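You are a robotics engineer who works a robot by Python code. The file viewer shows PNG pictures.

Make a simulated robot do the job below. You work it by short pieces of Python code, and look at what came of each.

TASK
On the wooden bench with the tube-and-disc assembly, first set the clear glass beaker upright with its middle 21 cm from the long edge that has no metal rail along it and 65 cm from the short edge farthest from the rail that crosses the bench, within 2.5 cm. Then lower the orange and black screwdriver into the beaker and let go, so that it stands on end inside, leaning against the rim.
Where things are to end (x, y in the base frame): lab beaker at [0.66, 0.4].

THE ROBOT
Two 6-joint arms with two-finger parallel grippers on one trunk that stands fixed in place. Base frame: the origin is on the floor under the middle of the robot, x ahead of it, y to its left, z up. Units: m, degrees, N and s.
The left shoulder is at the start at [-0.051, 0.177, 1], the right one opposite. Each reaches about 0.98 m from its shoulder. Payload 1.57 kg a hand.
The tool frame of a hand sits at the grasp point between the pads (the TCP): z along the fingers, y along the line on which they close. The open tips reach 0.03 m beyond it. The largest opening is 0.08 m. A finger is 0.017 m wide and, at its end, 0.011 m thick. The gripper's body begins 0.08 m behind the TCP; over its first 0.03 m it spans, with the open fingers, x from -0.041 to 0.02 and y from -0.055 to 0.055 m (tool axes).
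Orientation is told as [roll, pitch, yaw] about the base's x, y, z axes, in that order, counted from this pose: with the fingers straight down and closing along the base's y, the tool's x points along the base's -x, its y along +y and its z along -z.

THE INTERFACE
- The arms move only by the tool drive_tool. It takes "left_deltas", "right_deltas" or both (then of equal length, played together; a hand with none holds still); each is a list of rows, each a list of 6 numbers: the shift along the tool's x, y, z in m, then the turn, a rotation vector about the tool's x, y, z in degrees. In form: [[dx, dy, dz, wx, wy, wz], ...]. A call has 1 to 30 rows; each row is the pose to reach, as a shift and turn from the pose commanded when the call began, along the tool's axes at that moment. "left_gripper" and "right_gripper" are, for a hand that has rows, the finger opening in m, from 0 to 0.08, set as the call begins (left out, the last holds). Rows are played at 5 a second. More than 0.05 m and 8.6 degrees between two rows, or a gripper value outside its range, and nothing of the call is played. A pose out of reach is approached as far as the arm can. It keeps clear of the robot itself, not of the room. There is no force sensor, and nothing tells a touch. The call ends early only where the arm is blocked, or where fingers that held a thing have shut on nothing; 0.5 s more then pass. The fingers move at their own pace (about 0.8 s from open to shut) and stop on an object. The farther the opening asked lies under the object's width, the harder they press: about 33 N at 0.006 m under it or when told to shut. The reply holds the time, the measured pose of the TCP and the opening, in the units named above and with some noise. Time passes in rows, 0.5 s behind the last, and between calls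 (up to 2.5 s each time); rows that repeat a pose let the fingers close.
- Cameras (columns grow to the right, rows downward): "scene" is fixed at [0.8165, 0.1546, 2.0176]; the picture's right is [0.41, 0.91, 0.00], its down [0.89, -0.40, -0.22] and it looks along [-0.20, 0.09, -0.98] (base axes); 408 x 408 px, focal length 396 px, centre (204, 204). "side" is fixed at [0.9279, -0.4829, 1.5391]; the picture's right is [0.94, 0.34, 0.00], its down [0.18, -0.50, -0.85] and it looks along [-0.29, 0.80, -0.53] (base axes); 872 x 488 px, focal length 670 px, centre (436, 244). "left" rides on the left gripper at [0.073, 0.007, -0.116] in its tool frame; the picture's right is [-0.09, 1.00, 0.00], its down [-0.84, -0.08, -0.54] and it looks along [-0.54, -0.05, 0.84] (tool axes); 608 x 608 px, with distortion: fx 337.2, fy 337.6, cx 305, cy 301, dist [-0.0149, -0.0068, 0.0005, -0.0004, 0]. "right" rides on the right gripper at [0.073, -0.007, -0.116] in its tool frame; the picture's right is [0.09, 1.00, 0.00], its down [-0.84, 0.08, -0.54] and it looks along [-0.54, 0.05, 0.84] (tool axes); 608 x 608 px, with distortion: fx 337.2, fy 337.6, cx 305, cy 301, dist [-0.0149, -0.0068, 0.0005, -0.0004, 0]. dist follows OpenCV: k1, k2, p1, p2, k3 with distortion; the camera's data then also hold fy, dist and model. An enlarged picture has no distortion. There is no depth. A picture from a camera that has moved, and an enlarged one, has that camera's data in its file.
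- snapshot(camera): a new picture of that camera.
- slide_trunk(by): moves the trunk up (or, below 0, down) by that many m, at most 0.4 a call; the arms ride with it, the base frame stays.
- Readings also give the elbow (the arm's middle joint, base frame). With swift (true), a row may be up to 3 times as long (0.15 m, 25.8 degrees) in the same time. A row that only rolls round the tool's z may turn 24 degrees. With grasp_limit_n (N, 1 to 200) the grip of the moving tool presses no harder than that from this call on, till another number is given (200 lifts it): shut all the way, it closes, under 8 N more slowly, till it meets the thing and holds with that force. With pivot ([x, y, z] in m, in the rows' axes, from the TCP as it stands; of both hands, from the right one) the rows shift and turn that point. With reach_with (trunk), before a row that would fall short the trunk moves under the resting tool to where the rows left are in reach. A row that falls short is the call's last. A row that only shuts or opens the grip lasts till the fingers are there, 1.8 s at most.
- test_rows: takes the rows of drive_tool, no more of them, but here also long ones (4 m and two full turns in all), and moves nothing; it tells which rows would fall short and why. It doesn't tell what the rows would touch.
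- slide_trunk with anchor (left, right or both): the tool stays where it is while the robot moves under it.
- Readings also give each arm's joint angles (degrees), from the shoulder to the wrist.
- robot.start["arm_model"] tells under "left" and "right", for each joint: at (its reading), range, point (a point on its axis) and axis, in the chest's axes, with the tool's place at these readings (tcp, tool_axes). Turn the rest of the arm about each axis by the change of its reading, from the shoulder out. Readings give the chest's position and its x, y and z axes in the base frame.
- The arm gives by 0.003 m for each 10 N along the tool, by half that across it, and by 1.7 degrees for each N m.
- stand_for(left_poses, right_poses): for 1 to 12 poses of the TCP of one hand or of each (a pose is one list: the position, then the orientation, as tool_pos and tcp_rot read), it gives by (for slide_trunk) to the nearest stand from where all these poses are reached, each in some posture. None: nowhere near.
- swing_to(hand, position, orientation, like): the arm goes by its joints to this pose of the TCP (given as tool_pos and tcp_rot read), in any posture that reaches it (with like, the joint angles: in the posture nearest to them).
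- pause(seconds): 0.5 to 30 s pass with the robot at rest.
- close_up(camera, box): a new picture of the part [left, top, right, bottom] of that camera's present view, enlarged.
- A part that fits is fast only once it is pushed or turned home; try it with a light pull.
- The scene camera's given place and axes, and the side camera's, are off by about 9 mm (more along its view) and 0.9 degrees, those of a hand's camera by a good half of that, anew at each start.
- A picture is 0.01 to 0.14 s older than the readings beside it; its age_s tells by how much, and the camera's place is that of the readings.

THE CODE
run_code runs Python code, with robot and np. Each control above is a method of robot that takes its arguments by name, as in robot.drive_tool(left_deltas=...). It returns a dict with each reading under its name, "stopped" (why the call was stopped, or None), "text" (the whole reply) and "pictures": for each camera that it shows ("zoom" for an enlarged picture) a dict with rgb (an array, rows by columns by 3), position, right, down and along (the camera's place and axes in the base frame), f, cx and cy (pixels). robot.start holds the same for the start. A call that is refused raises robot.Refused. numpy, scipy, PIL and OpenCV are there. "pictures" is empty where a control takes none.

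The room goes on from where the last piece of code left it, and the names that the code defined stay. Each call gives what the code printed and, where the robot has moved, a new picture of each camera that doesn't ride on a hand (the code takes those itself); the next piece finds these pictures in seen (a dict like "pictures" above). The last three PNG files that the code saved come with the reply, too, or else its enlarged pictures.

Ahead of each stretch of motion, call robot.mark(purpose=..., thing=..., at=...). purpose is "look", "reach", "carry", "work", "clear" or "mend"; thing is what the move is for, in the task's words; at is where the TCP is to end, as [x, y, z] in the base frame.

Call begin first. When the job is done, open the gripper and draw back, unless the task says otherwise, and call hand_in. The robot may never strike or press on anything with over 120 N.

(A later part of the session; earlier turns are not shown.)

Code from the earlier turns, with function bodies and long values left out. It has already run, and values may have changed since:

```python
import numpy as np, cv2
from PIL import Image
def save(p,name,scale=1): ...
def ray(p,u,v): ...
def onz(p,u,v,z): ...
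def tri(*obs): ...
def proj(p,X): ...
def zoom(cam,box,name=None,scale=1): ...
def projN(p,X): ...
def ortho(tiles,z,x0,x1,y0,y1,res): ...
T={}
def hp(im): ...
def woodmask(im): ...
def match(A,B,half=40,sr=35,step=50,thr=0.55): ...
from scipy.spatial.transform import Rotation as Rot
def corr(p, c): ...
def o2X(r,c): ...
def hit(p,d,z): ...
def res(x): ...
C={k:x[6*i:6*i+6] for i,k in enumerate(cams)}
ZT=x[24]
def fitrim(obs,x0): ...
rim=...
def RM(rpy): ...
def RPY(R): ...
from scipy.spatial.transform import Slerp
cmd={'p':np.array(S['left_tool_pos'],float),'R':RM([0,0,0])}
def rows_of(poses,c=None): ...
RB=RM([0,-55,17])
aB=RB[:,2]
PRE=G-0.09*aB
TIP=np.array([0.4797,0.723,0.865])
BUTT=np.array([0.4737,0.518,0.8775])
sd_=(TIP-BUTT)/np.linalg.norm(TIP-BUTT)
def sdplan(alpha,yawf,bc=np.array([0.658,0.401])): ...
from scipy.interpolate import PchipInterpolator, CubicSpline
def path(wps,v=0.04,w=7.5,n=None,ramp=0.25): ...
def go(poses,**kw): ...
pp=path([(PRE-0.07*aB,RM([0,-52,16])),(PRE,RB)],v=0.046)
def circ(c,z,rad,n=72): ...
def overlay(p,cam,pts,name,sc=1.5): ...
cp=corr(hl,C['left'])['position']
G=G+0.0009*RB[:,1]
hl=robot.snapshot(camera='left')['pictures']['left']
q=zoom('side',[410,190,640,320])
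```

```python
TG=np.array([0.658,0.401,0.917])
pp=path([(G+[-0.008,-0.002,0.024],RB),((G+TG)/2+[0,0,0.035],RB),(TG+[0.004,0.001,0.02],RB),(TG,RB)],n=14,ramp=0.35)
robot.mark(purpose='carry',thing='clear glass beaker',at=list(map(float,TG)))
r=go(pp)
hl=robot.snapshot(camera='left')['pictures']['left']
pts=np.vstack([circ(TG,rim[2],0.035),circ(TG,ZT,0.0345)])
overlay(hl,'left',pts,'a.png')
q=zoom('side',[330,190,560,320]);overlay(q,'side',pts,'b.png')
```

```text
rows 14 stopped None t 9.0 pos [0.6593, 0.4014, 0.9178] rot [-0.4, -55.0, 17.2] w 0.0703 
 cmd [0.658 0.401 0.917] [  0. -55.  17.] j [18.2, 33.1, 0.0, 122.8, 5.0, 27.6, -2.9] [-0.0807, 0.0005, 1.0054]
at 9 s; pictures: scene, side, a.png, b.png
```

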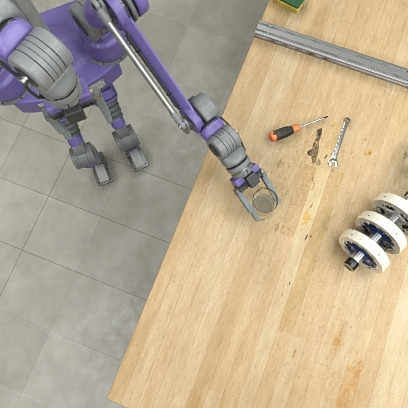

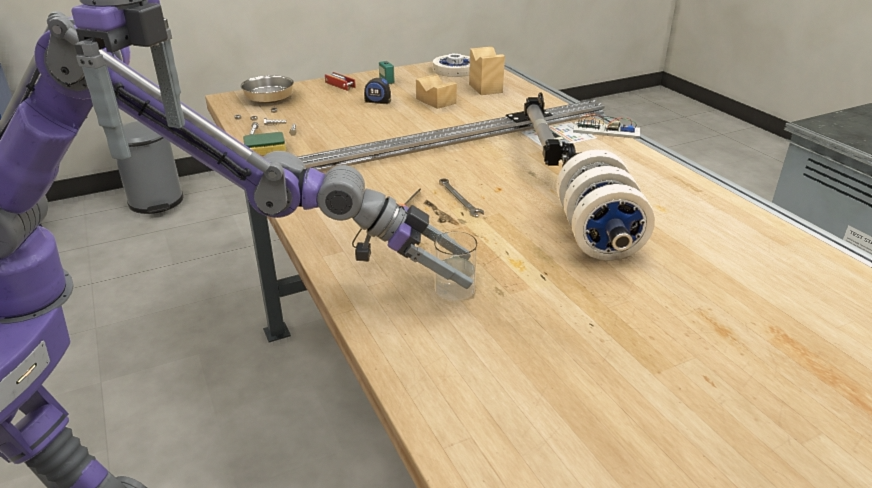

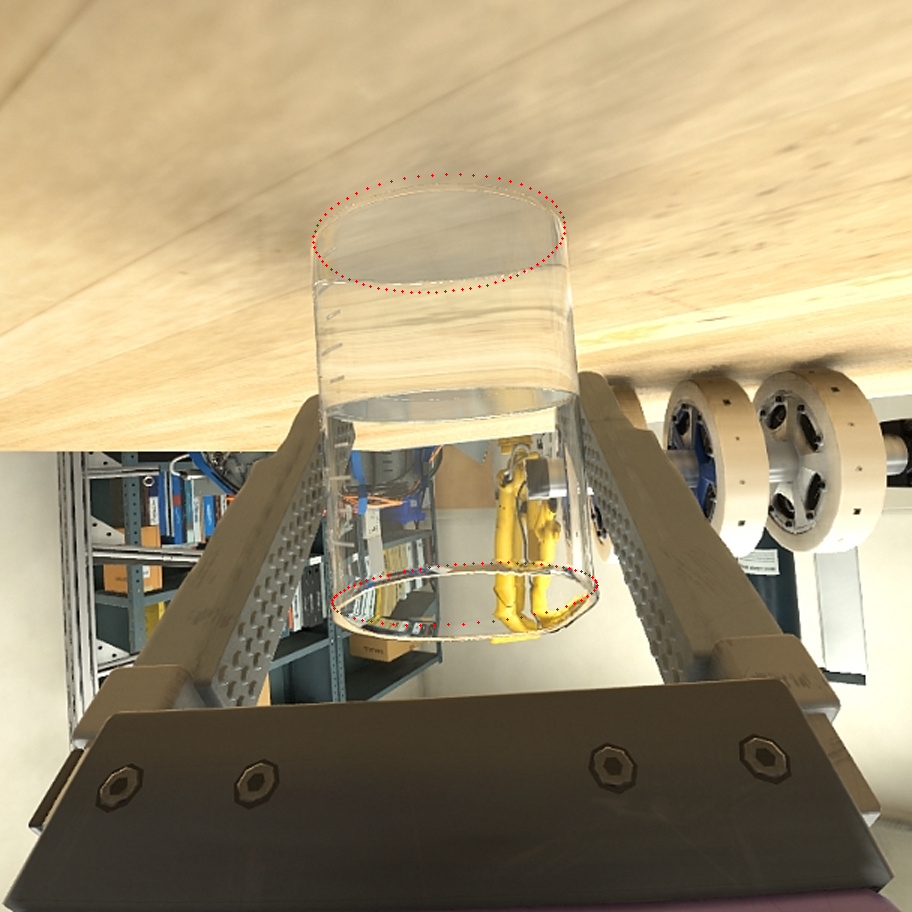

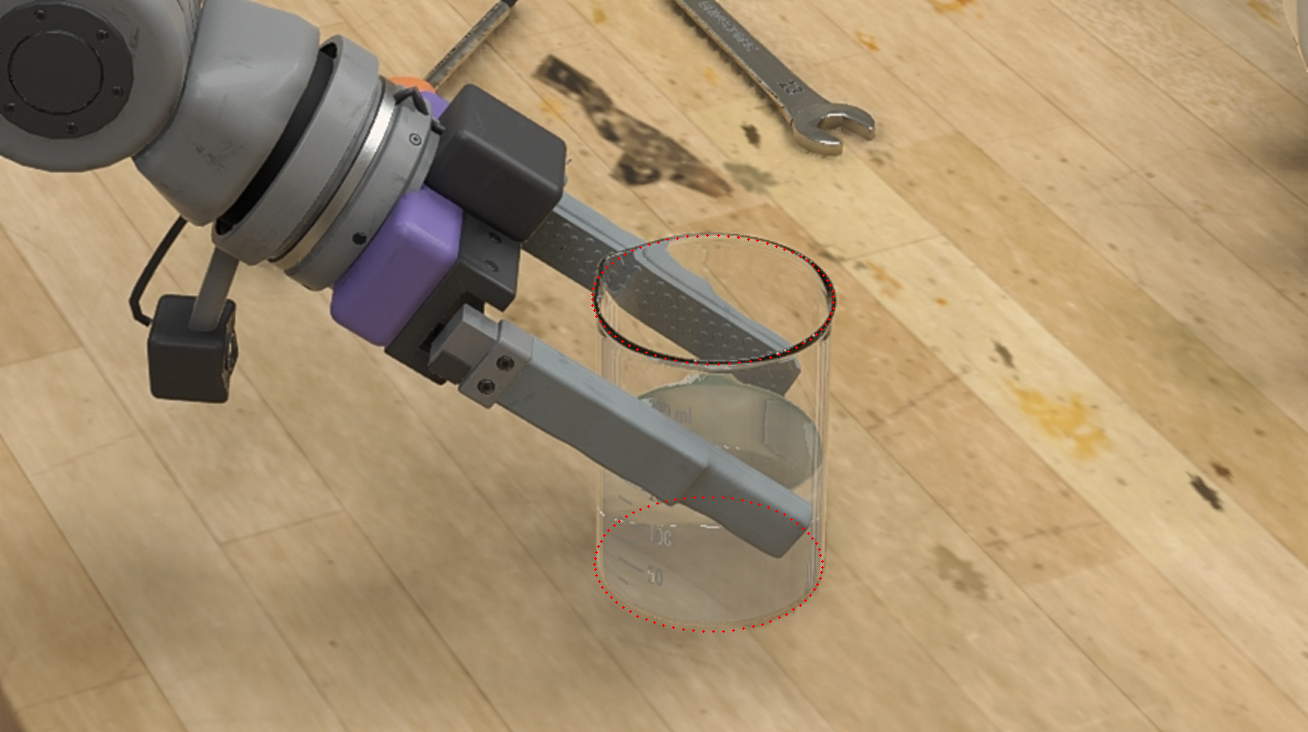

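```python
RS,gs,pose=sdplan(15,0)
BK=TG-0.095*aB
robot.mark(purpose='clear',thing='clear glass beaker',at=list(map(float,BK)))
r=go([(TG,RB)],left_gripper=0.08)
assert r['left_gripper_width']>0.078
r=go(path([(BK,RB)],n=4,ramp=0.3))
pp=path([(gs-0.06*RS[:,2],RS)],w=8.3,ramp=0.15)
# slight arc over the bench
pp=[(p+[0,0,0.02*np.sin(np.pi*(i+1)/len(pp))],R) for i,(p,R) in enumerate(pp)]
t=robot.test_rows(left_deltas=rows_of(pp))['text'];print(len(pp),t,gs)
assert 'every row' in t
robot.mark(purpose='reach',thing='orange and black screwdriver',at=list(map(float,gs)))
r=go(pp,left_gripper=0.06)
hl=robot.snapshot(camera='left')['pictures']['left']
pts=np.vstack([[BUTT+k*sd_ for k in np.arange(0,0.206,0.005)],[BUTT+0.054*sd_+[k,0,0] for k in (-0.0165,0.0165)]])
overlay(hl,'left',pts,'a.png')
q=zoom('side',[290,130,520,260]);overlay(q,'side',pts,'b.png')
B2=zoom('scene',[230,168,298,236]);overlay(B2,'scene',np.vstack([circ(TG,rim[2],0.035),circ(TG,ZT,0.0345)]),'c.png',2.5)
```

```text
rows 1 stopped None t 9.7 pos [0.6591, 0.4014, 0.9173] rot [-0.4, -55.0, 17.2] w 0.0798 
 cmd [0.658 0.401 0.917] [  0. -55.  17.] j [18.2, 33.1, 0.0, 122.9, 5.0, 27.6, -2.9] [-0.0808, 0.0005, 1.0054]
rows 4 stopped None t 11.0 pos [0.5826, 0.3783, 0.9698] rot [-0.3, -55.0, 17.1] w 0.0798 
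 cmd [0.5836 0.3782 0.9715] [  0. -55.  17.] j [18.5, 17.2, 0.0, 122.5, 5.7, 27.7, -3.7] [-0.0808, 0.0005, 1.0054]
18 every row is in reach [0.4751 0.5675 0.8906]
rows 18 stopped None t 15.0 pos [0.4746, 0.5506, 0.9476] rot [0.4, 15.2, -91.6] w 0.0596 
 cmd [0.4747 0.552  0.9486] [  0.   15.  -91.7] j [32.5, 31.2, 0.0, 101.5, -8.5, 74.9, -122.0] [-0.0808, 0.0005, 1.0054]
at 15 s; pictures: scene, side, a.png, b.png, c.png
```

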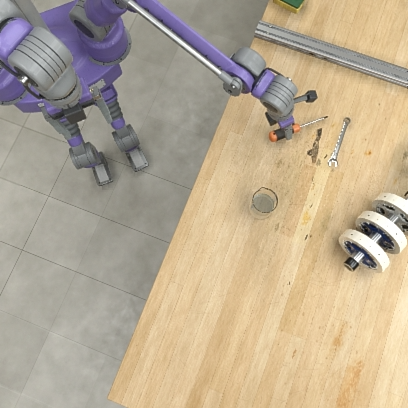

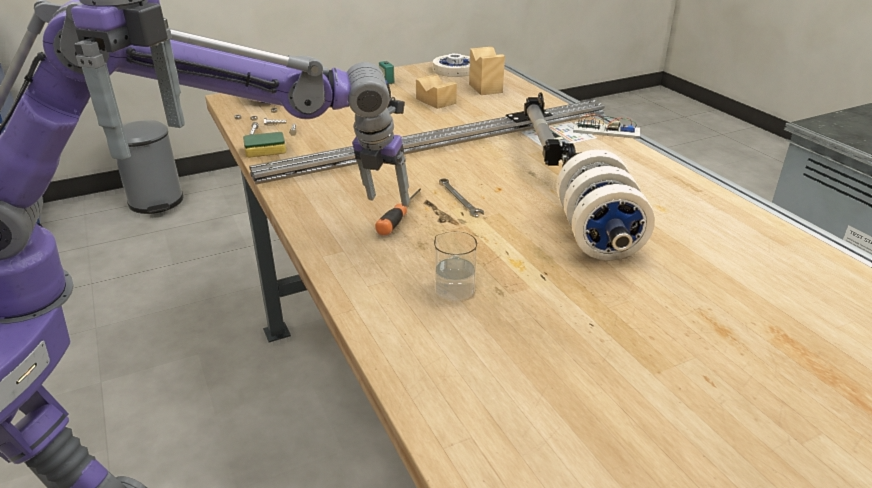

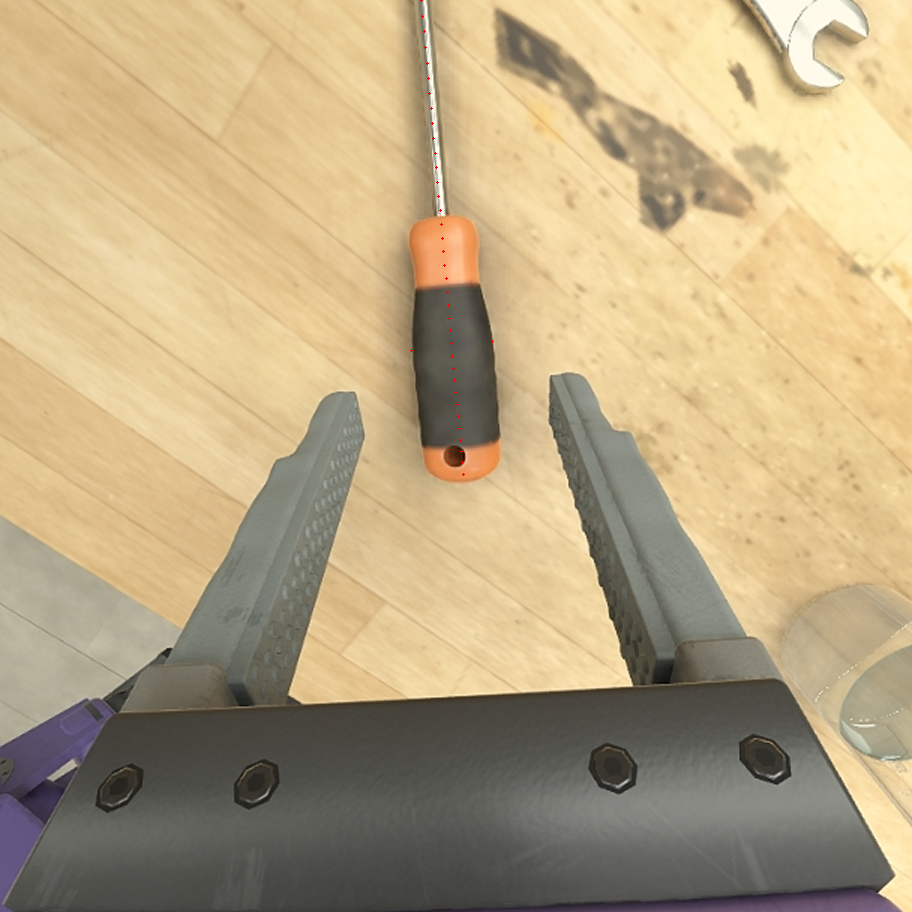

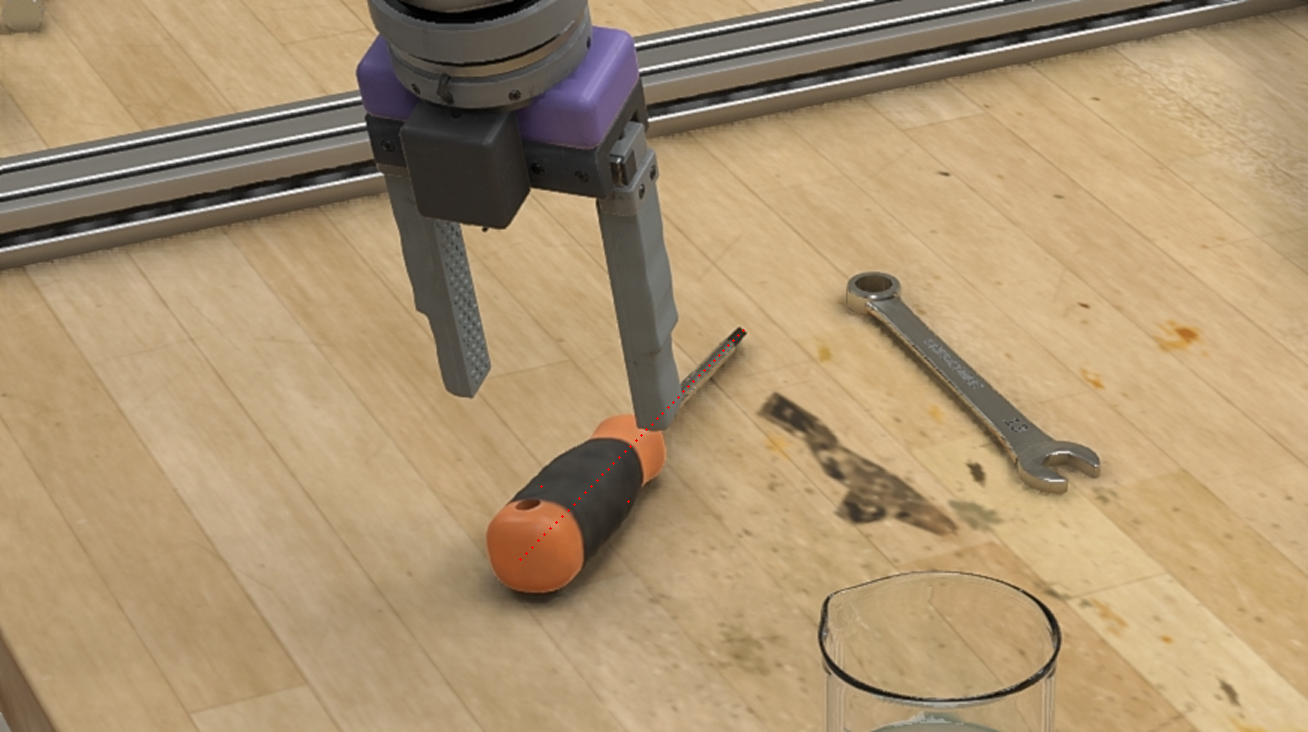

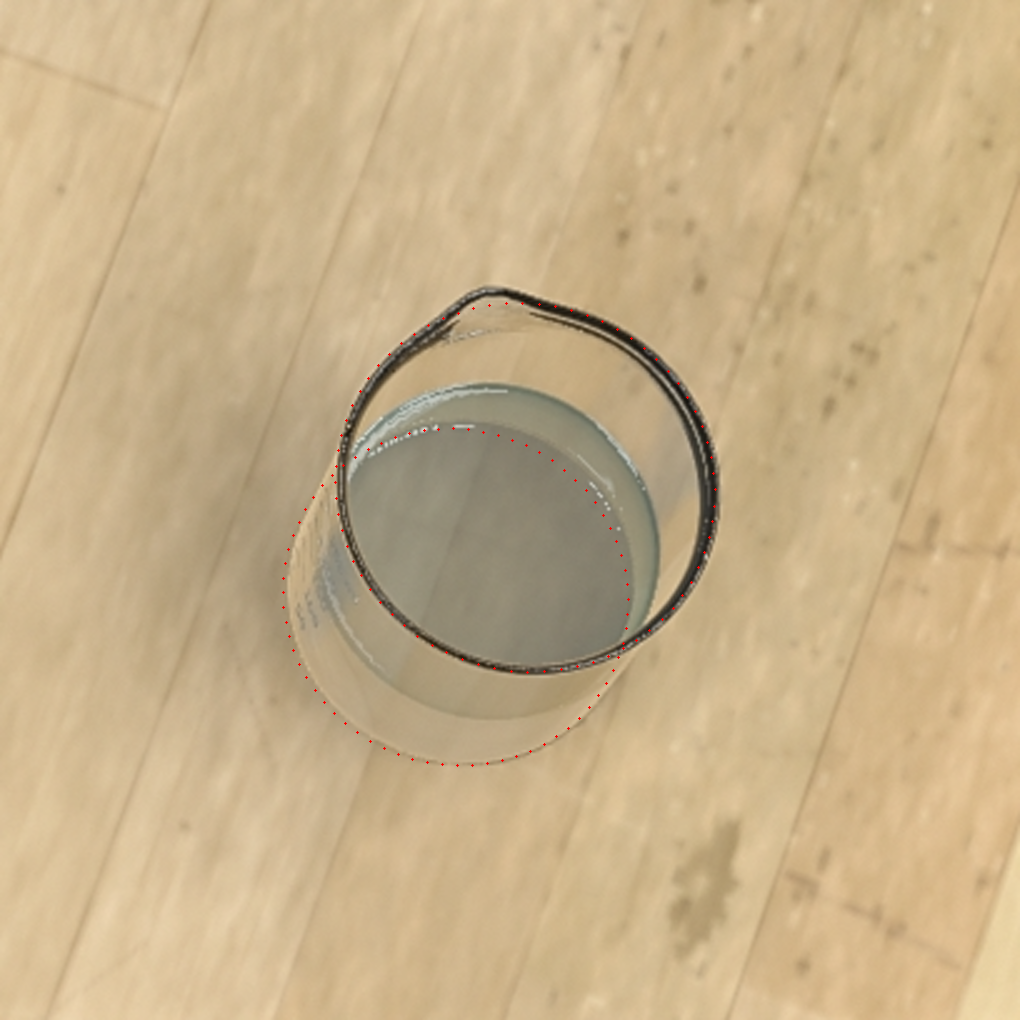

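```python
hc=BUTT+0.050*sd_; gs=hc-0.0215*RS[:,2]; print(gs)
robot.mark(purpose='reach',thing='orange and black screwdriver',at=list(map(float,gs)))
r=go(path([(gs,RS)],n=4,ramp=0.4))
r=go([(gs,RS)],left_gripper=0.0,grasp_limit_n=25)
hl=robot.snapshot(camera='left')['pictures']['left']
overlay(hl,'left',pts,'a.png')
q1=zoom('side',[310,165,480,260]);overlay(q1,'side',pts,'b.png')
q2=zoom('scene',[264,94,332,162]);overlay(q2,'scene',pts,'c.png',2.5)
```

```text
[0.475  0.5623 0.8952]
rows 4 stopped None t 16.2 pos [0.4742, 0.5613, 0.8947] rot [0.4, 15.2, -91.5] w 0.0596 
 cmd [0.475  0.5623 0.8952] [  0.   15.  -91.7] j [33.1, 35.7, 0.0, 108.7, -8.3, 74.8, -122.5] [-0.0809, 0.0004, 1.0054]
rows 1 stopped None t 17.6 pos [0.4744, 0.5611, 0.8947] rot [-0.3, 15.0, -91.7] w 0.0328 
 cmd [0.475  0.5623 0.8952] [  0.   15.  -91.7] j [33.0, 36.0, 0.0, 108.4, -8.6, 75.3, -122.5] [-0.0808, 0.0005, 1.0054]
at 18 s; pictures: scene, side, a.png, b.png, c.png
```

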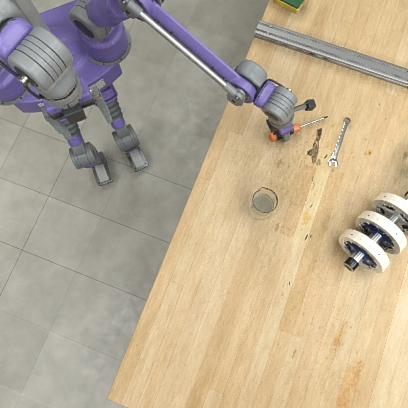

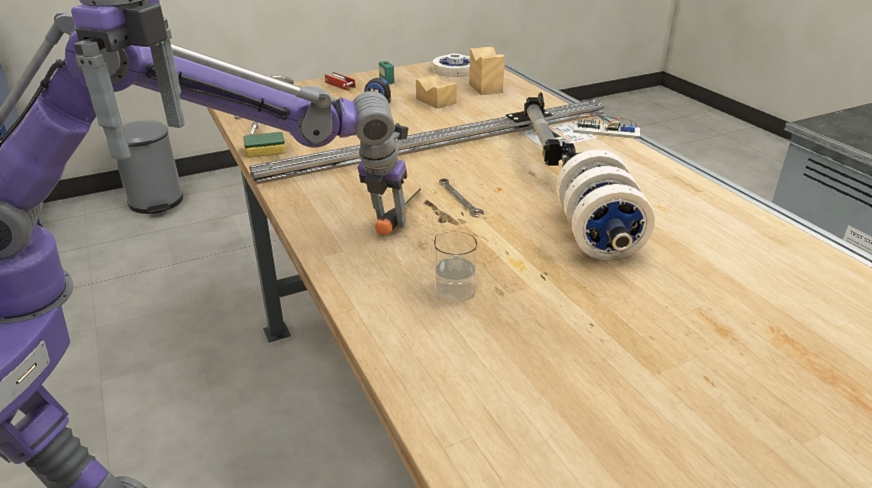

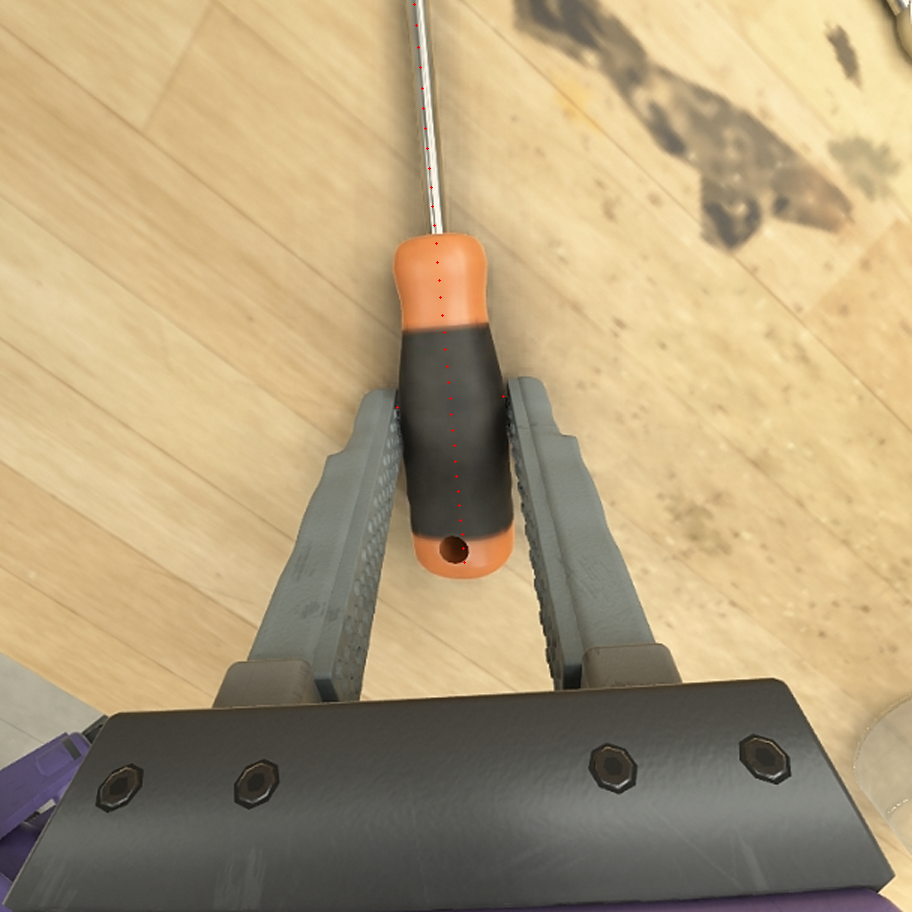

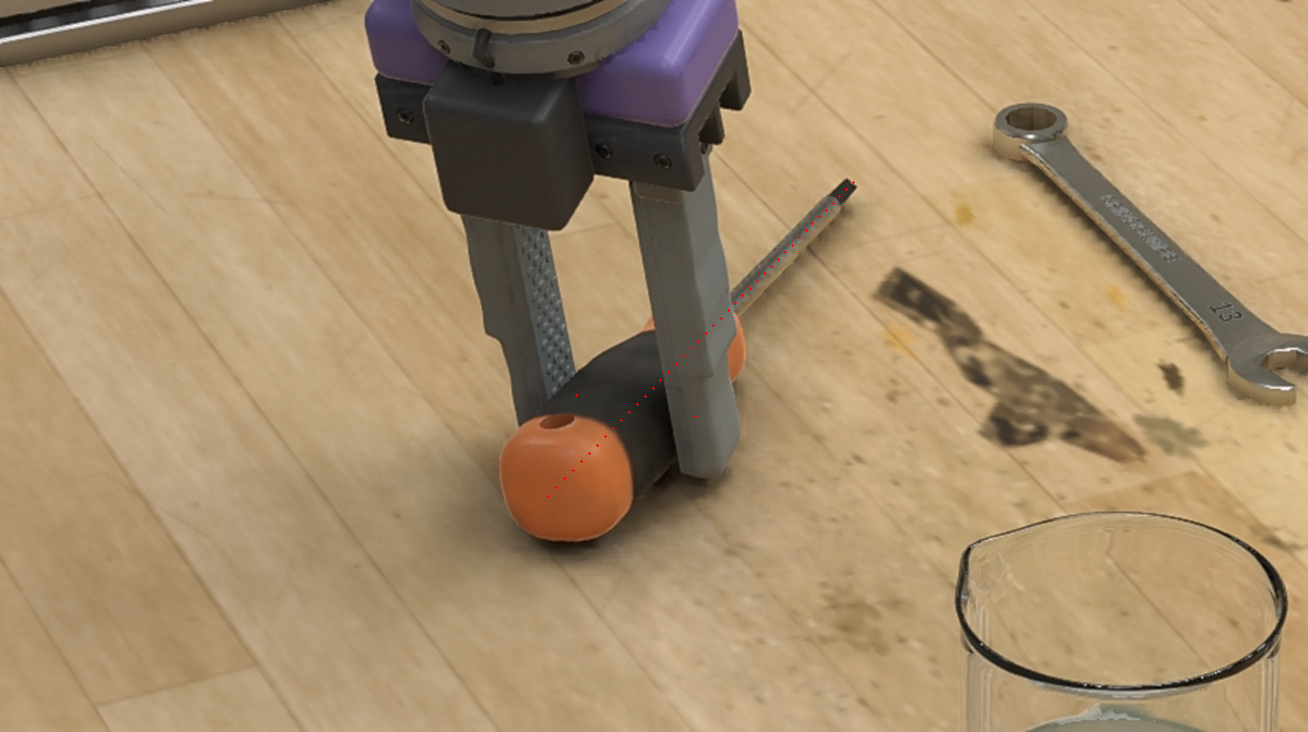

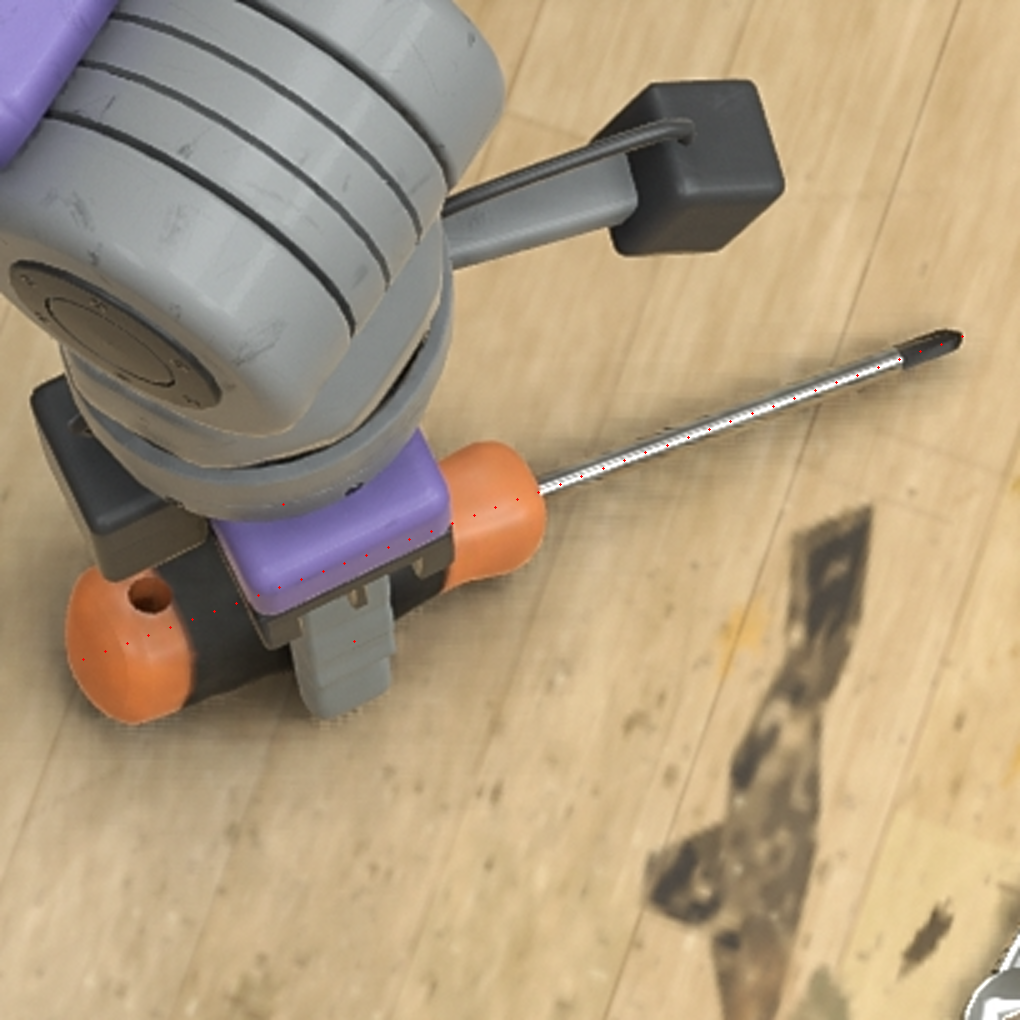

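```python
pm=np.array(r['left_tool_pos']);Rm=RM(r['left_tcp_rot'])
tl=Rm.T@(TIP-[0,0.0005,0]-pm);sl=Rm.T@sd_;print(tl,sl);hl_grip=hl
bc=np.array([0.6581,0.4012])
def pose(off,z,lean,yawf=0):
    beta=np.degrees(np.arctan2(sl[0],sl[2]));h=np.array([np.cos(np.radians(yawf)),np.sin(np.radians(yawf)),0])
    R=RM([0,-(beta-lean),yawf]); return np.array([bc[0],bc[1],ZT+z])+off*h-R@tl,R
AB,RA=pose(-0.006,0.125,15)
sl_=Slerp([0,1],Rot.from_matrix([RS,RA]))
pp=path([(gs+[0.005,-0.005,0.05],sl_(0.04).as_matrix()),(np.array([0.56,0.48,1.095]),sl_(0.55).as_matrix()),(AB,RA)],w=7.8,ramp=0.15)
for p,R in pp: print(p,p+R@tl)
t=robot.test_rows(left_deltas=rows_of(pp))['text'];print(len(pp),t)
assert 'every row' in t and min((p+R@tl)[2] for p,R in pp)>0.865 and all((p+R@tl)[2]>0.975 for p,R in pp if np.linalg.norm((p+R@tl)[:2]-bc)<0.07)
robot.mark(purpose='carry',thing='orange and black screwdriver',at=list(map(float,pose(-0.027,0.006,25)[0])))
r=go(pp)
def sdpts(r):
    pm=np.array(r['left_tool_pos']);Rm=RM(r['left_tcp_rot']);return np.array([pm+Rm@(tl-k*sl) for k in np.arange(0,0.206,0.005)])
pts=sdpts(r)
hl=robot.snapshot(camera='left')['pictures']['left']
overlay(hl,'left',pts,'a.png')
q1=zoom('side',[310,80,620,260]);overlay(q1,'side',pts,'b.png')
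q2=zoom('scene',[230,150,330,250]);overlay(q2,'scene',pts,'c.png',2.5)
```

```text
[0.1483 0.0009 0.0705] [0.9484 0.0013 0.3171]
[0.4755 0.5618 0.9026] [0.4803 0.7231 0.8722]
[0.4773 0.56   0.9244] [0.4793 0.7209 0.8917]
[0.4828 0.5545 0.9592] [0.477  0.7138 0.9198]
[0.4922 0.5448 0.9919] [0.4746 0.7    0.9411]
[0.502  0.5347 1.0163] [0.4738 0.6839 0.9536]
[0.5123 0.5244 1.0362] [0.4749 0.6658 0.9615]
[0.5229 0.5139 1.0534] [0.478  0.6459 0.9667]
[0.5341 0.5032 1.0684] [0.4833 0.6243 0.9699]
[0.5459 0.4923 1.0818] [0.4911 0.6014 0.972 ]
[0.5586 0.4812 1.0938] [0.5017 0.5772 0.9734]
[0.5727 0.4698 1.1049] [0.5156 0.5519 0.9747]
[0.5882 0.4581 1.1154] [0.533  0.5258 0.9764]
[0.605  0.4461 1.125 ] [0.5535 0.499  0.9783]
[0.623  0.4339 1.1333] [0.5771 0.472  0.9803]
[0.642  0.4214 1.14  ] [0.6035 0.4449 0.9821]
[0.6601 0.4098 1.1443] [0.6296 0.4206 0.9834]
[0.6714 0.4027 1.1461] [0.6464 0.406  0.9839]
[0.6751 0.4003 1.1465] [0.6521 0.4012 0.984 ]
18 every row is in reach
rows 18 stopped stopped in row 9 (left hand): the held thing left the tool; the commanded pose is now the measured one t 19.7 pos [0.5349, 0.501, 1.068] rot [15.3, -13.0, -58.5] w 0.0081 
 cmd [0.6751 0.4003 1.1465] [  0.     -56.5123  -0.    ] j [35.4, 28.0, 0.0, 82.9, 19.1, 69.5, -95.9] [-0.0806, 0.0006, 1.0054]
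time: 19.7
left_tool_pos: [0.5349, 0.501, 1.068]
left_tcp_rot: [15.3, -13.0, -58.5]
left_gripper_width: 0.0081
left_joint angles: [35.4, 28.0, 0.0, 82.9, 19.1, 69.5, -95.9]
left_elbow: [0.1209, 0.2695, 1.2822]
right_tool_pos: [0.4089, 0.0605, 1.2686]
right_tcp_rot: [0.0, 0.0, 0.0]
right_gripper_width: 0.08
right_joint angles: [-31.3, 24.6, 0.0, 42.2, -4.0, 83.3, 31.6]
right_elbow: [0.1117, -0.1018, 1.294]
left joints allow a turn about the tool's z of: [70.0, -260.0]
trunk travel left (down, up): [-0.282, 0.046]
chest position: [-0.0806, 0.0006, 1.0054]
chest axes: [[0.9908, 0.0, -0.1356], [0.0, 1.0, -0.0001], [0.1356, 0.0001, 0.9908]]
stopped in row 9 (left hand): the held thing left the tool; the commanded pose is now the measured one
at 20 s; pictures: scene, side, a.png, b.png, c.png
```

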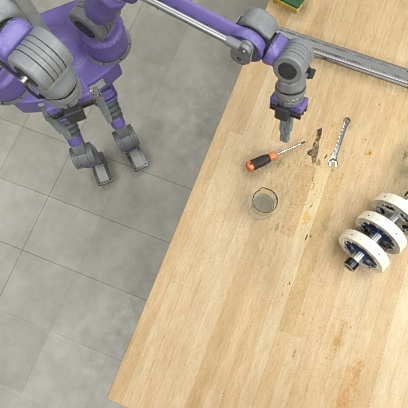

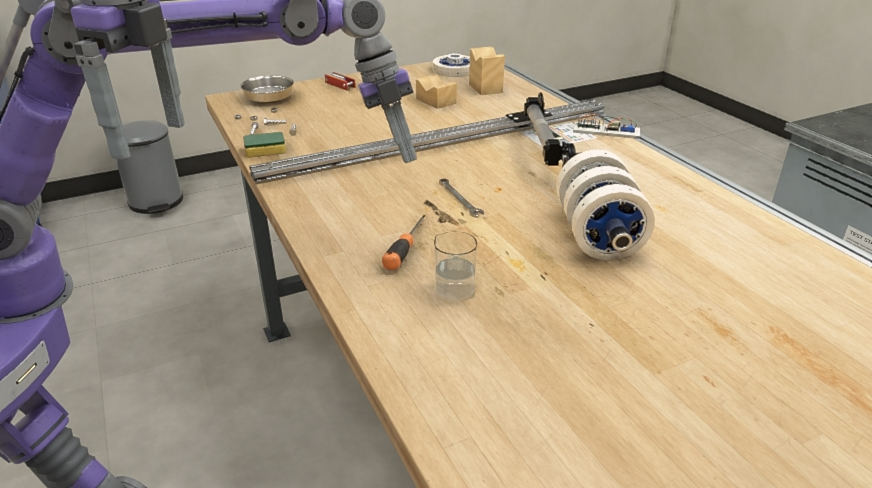

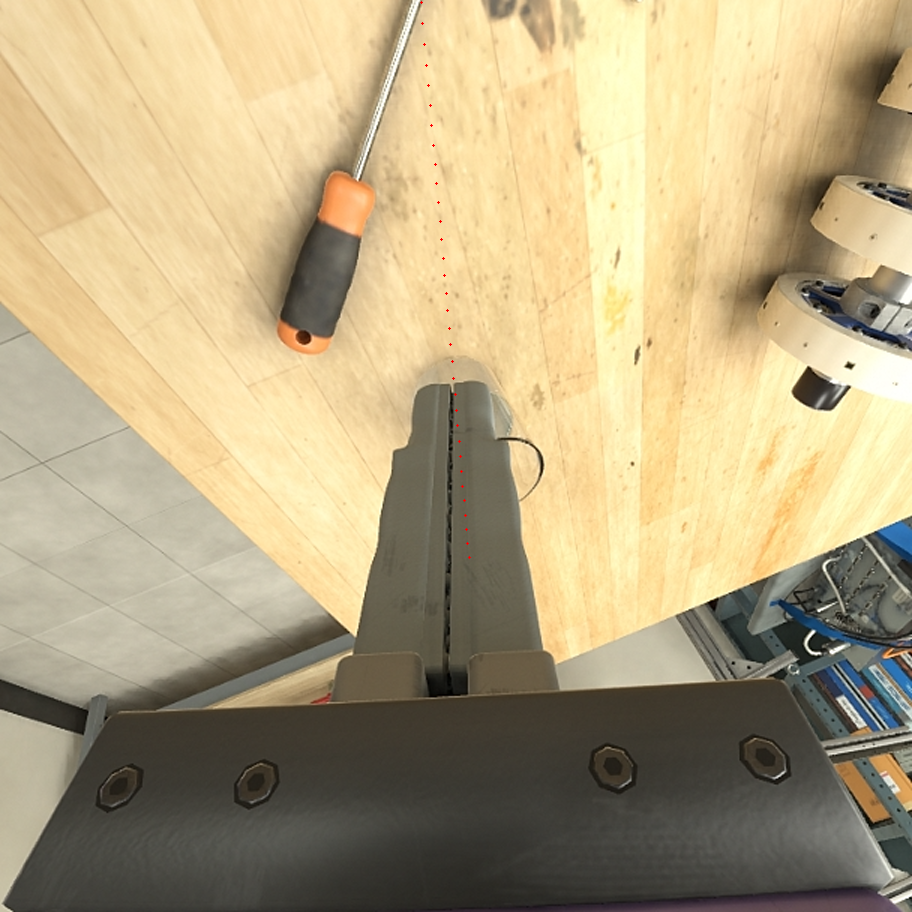

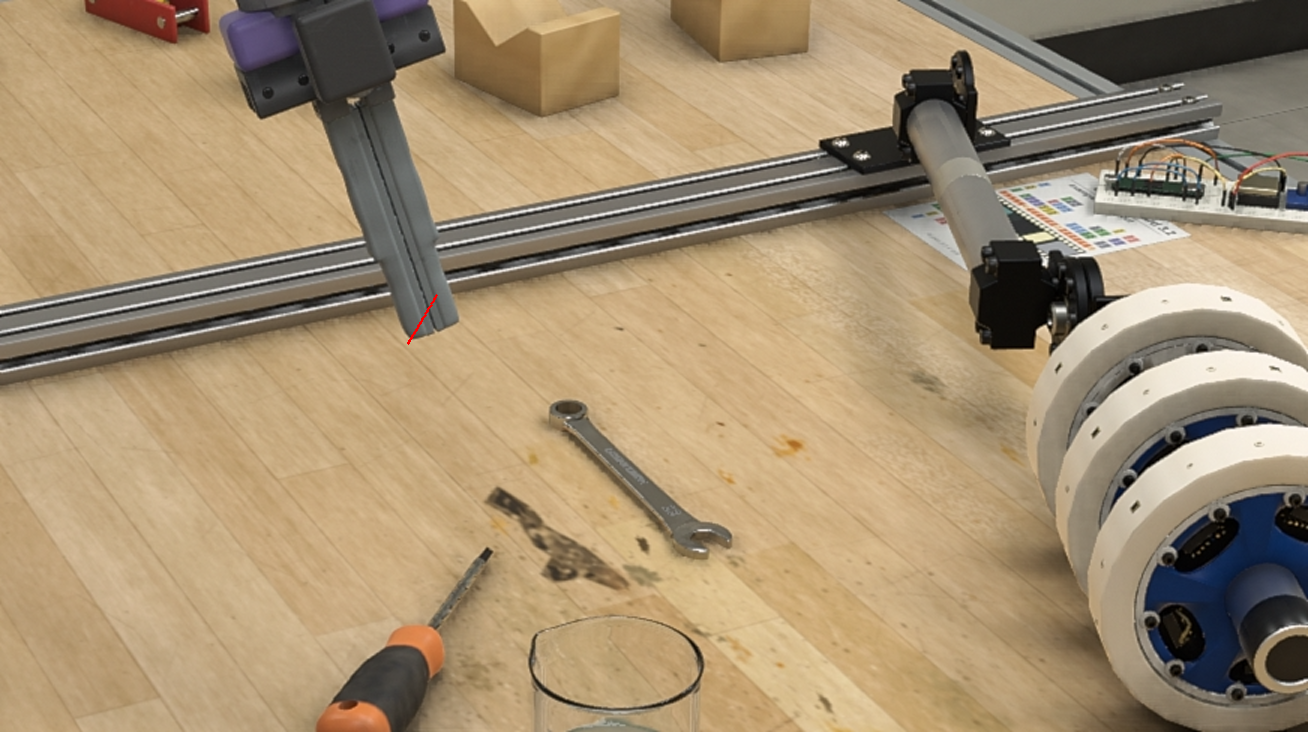

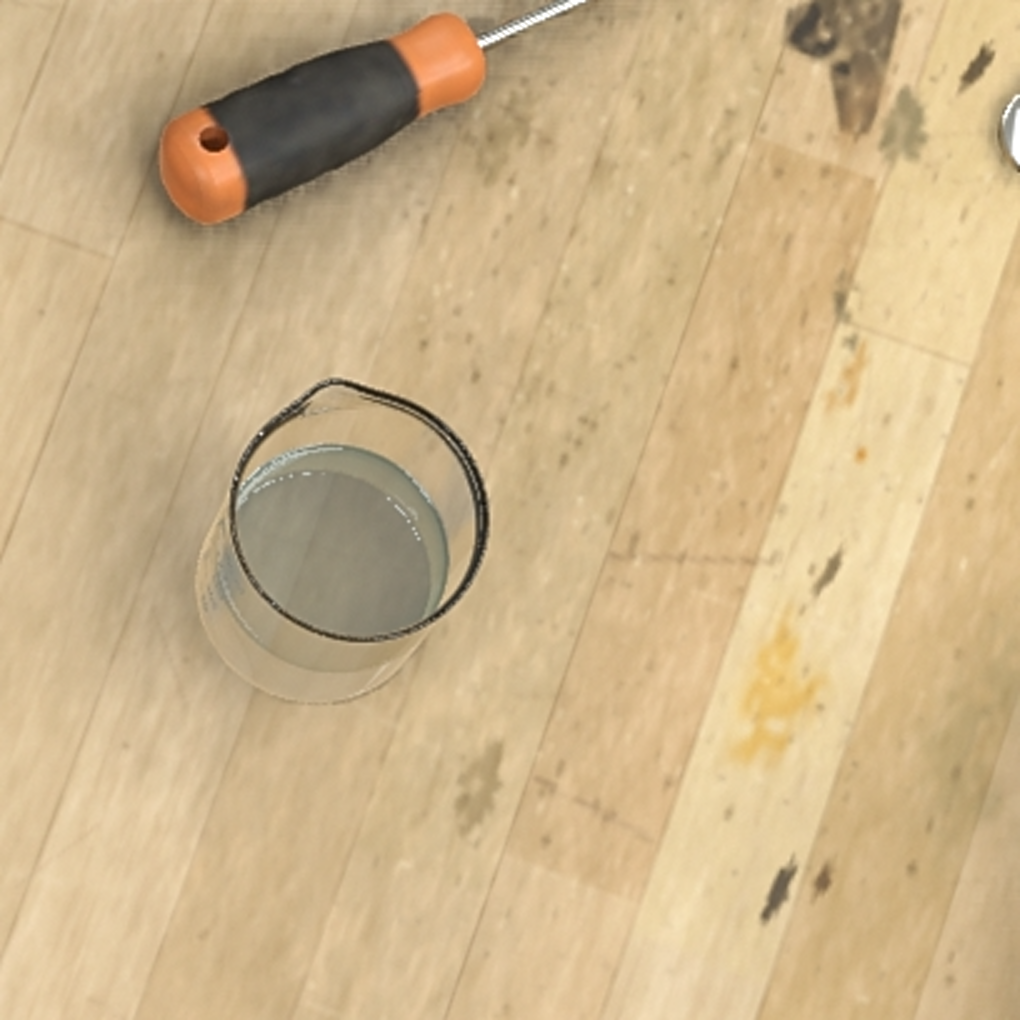

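```python
cmd['p']=np.array(r['left_tool_pos']);cmd['R']=RM(r['left_tcp_rot'])
D3=zoom('scene',[241,122,309,190],'a.png',2.5);D4=zoom('side',[330,200,475,281],'b.png',1.5)
# handle profile from the picture taken at the first grip
q=corr(hl_grip,C['left']);lat=np.cross(sd_,[0,0,1]);lat/=np.linalg.norm(lat)
ss=np.arange(-0.005,0.115,0.0001);tt=np.arange(-0.025,0.025,0.0001)
X=BUTT+ss[None,:,None]*sd_+tt[:,None,None]*lat
u,v,_=projN(q,X);im=cv2.remap(np.asarray(hl_grip['rgb'],np.uint8),(u-.5).astype(np.float32),(v-.5).astype(np.float32),cv2.INTER_CUBIC)
for k in range(0,11): cv2.line(im,(50+100*k,0),(50+100*k,40),(255,0,0),1);cv2.putText(im,str(k*10),(52+100*k,30),0,0.5,(255,0,0))
Image.fromarray(im).save('c.png')
# bench height as the hand camera sees it
for z in (0.855,0.857,0.859,0.861,0.863,0.865):
    A=ortho([corr(p,C['scene']) for p in T['scene']],ZT,0.36,0.62,0.5,0.68,0.0005);B=ortho([q],z,0.36,0.62,0.5,0.68,0.0005)
    m=match(A,B,half=30,sr=14,step=25,thr=0.6)
    if len(m)>4:
        Mx,_=cv2.estimateAffinePartial2D(m[:,:2].astype(np.float32),m[:,2:4].astype(np.float32));print(z,len(m),np.hypot(Mx[0,0],Mx[0,1]),np.median(m[:,2:4]-m[:,:2],0)*0.5)
```

```text
0.855 101 1.043425318349 [ 3.  -1.5]
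0.857 101 1.0314391022387492 [ 2.5 -1. ]
0.859 101 1.0191718648046106 [ 2.5 -1. ]
0.861 101 1.0067994620804976 [ 2. -1.]
0.863 100 0.9948613200655687 [ 1.5 -1. ]
0.865 100 0.983311452248906 [ 1.  -0.5]
at 20 s; pictures: a.png, b.png, c.png
```

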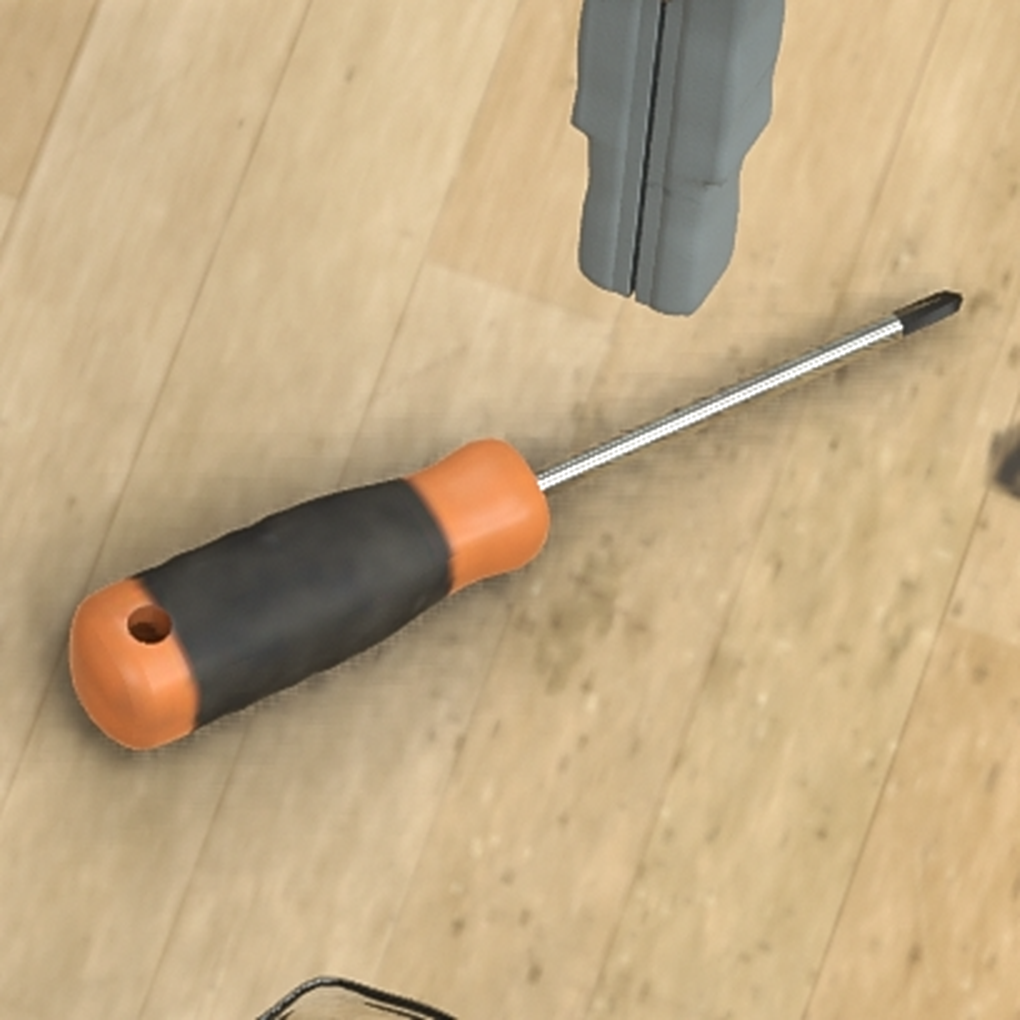

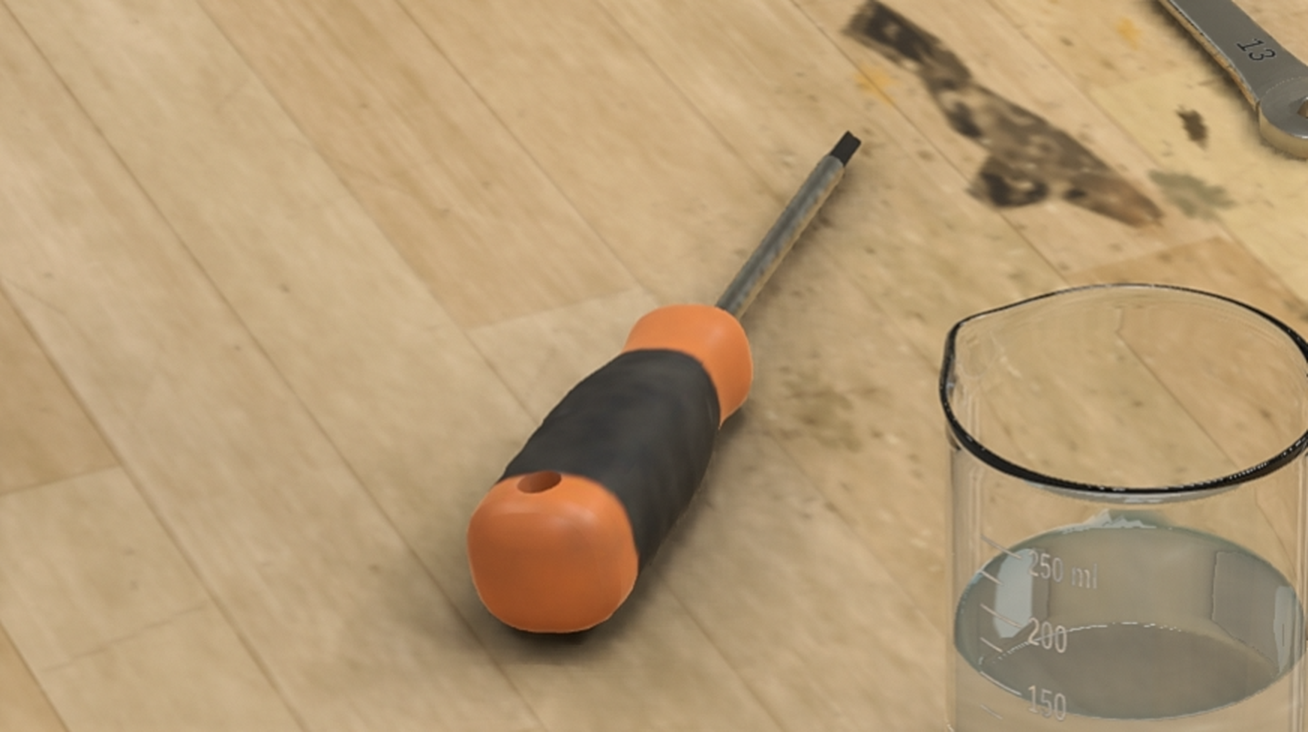

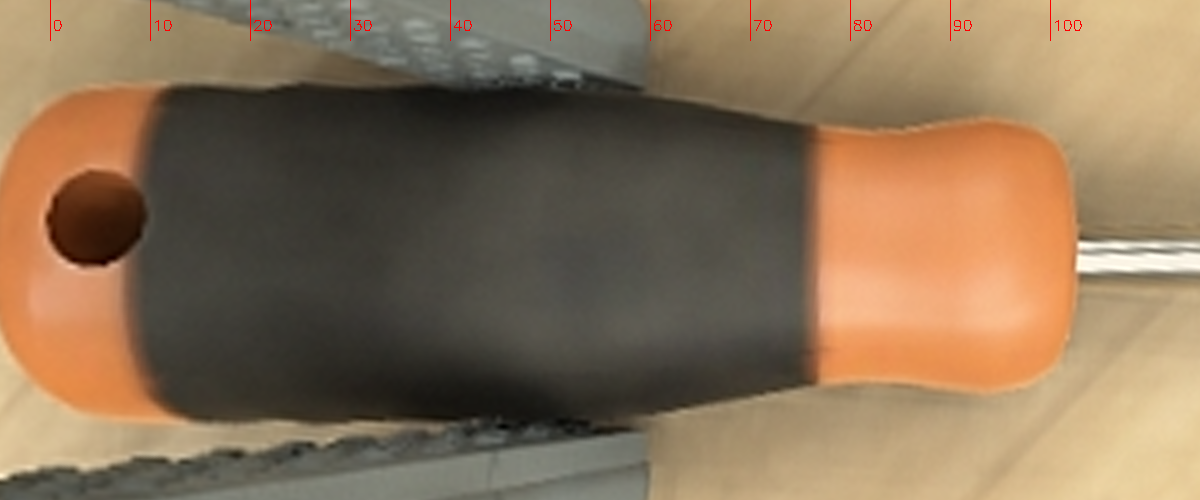

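```python
D3c=corr(D3,C['scene']);D4c=corr(D4,C['side'])
TIP,e=tri((D3c,962/2.5,298/2.5),(D4c,855/1.5,135/1.5));print(TIP,e)
print(tri((D3c,149/2.5,624/2.5),(D4c,539/1.5,483/1.5)))
col=onz(D3c,541/2.5,486/2.5,0.8722);print(col)
d=TIP-col;d[2]=0;d/=np.linalg.norm(d);az=np.degrees(np.arctan2(d[1],d[0]));print(az)
sd_=d*np.cos(np.radians(4))+[0,0,-np.sin(np.radians(4))];BUTT=TIP-0.2055*sd_
RS=RM([0,5,az-180]);hc=BUTT+0.0815*sd_
gs=hc-RS[:,2]*((0.8930-hc[2])/-RS[2,2]);print(hc,gs,RS[:,0])
pp=path([(gs-0.055*RS[:,2],RS)],n=7,ramp=0.25)
t=robot.test_rows(left_deltas=rows_of(pp+[(gs,RS)]))['text'];print(t);assert 'every row' in t
robot.mark(purpose='mend',thing='orange and black screwdriver',at=list(map(float,gs)))
r=go(pp,left_gripper=0.055)
pts=np.vstack([[BUTT+k*sd_ for k in np.arange(0,0.206,0.005)],[hc+k*RS[:,1]+j*sd_ for k in (-0.0135,0.0135) for j in (-0.0085,0,0.0085)]])
hl=robot.snapshot(camera='left')['pictures']['left'];overlay(hl,'left',pts,'a.png')
def tips(r):
    pm=np.array(r['left_tool_pos']);Rm=RM(r['left_tcp_rot']);w=r['left_gripper_width']/2+0.001
    return np.array([pm+Rm@[a*0.0083,b*w,0.03] for a in(-1,1) for b in (-1,1)])
q1=zoom('side',[330,190,475,271]);overlay(q1,'side',np.vstack([pts,tips(r)]),'b.png')
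print([proj(corr(q1,C['side']),X)*1.5 for X in tips(r)])
```

```text
[0.5263 0.6172 0.8654] [0.0, 0.0]
(array([0.5288, 0.427 , 0.8902]), [0.0001, 0.0001])
[0.5297 0.5173 0.8722]
91.92786376170389
[0.5305 0.4936 0.874 ] [0.5306 0.4919 0.893 ] [-0.0335  0.9956  0.0872]
every row is in reach
rows 7 stopped None t 21.9 pos [0.5317, 0.486, 0.9467] rot [0.0, 5.1, -88.3] w 0.0552 
 cmd [0.5307 0.4871 0.9478] [ -0.       5.     -88.0721] j [27.6, 37.9, 0.0, 95.1, -1.1, 80.9, -115.4] [-0.0808, 0.0005, 1.0054]
[array([514.7747, 309.2127]), array([783.5068, 351.9383]), array([543.2341, 263.5822]), array([809.5287, 305.3298])]
at 22 s; pictures: scene, side, a.png, b.png
```

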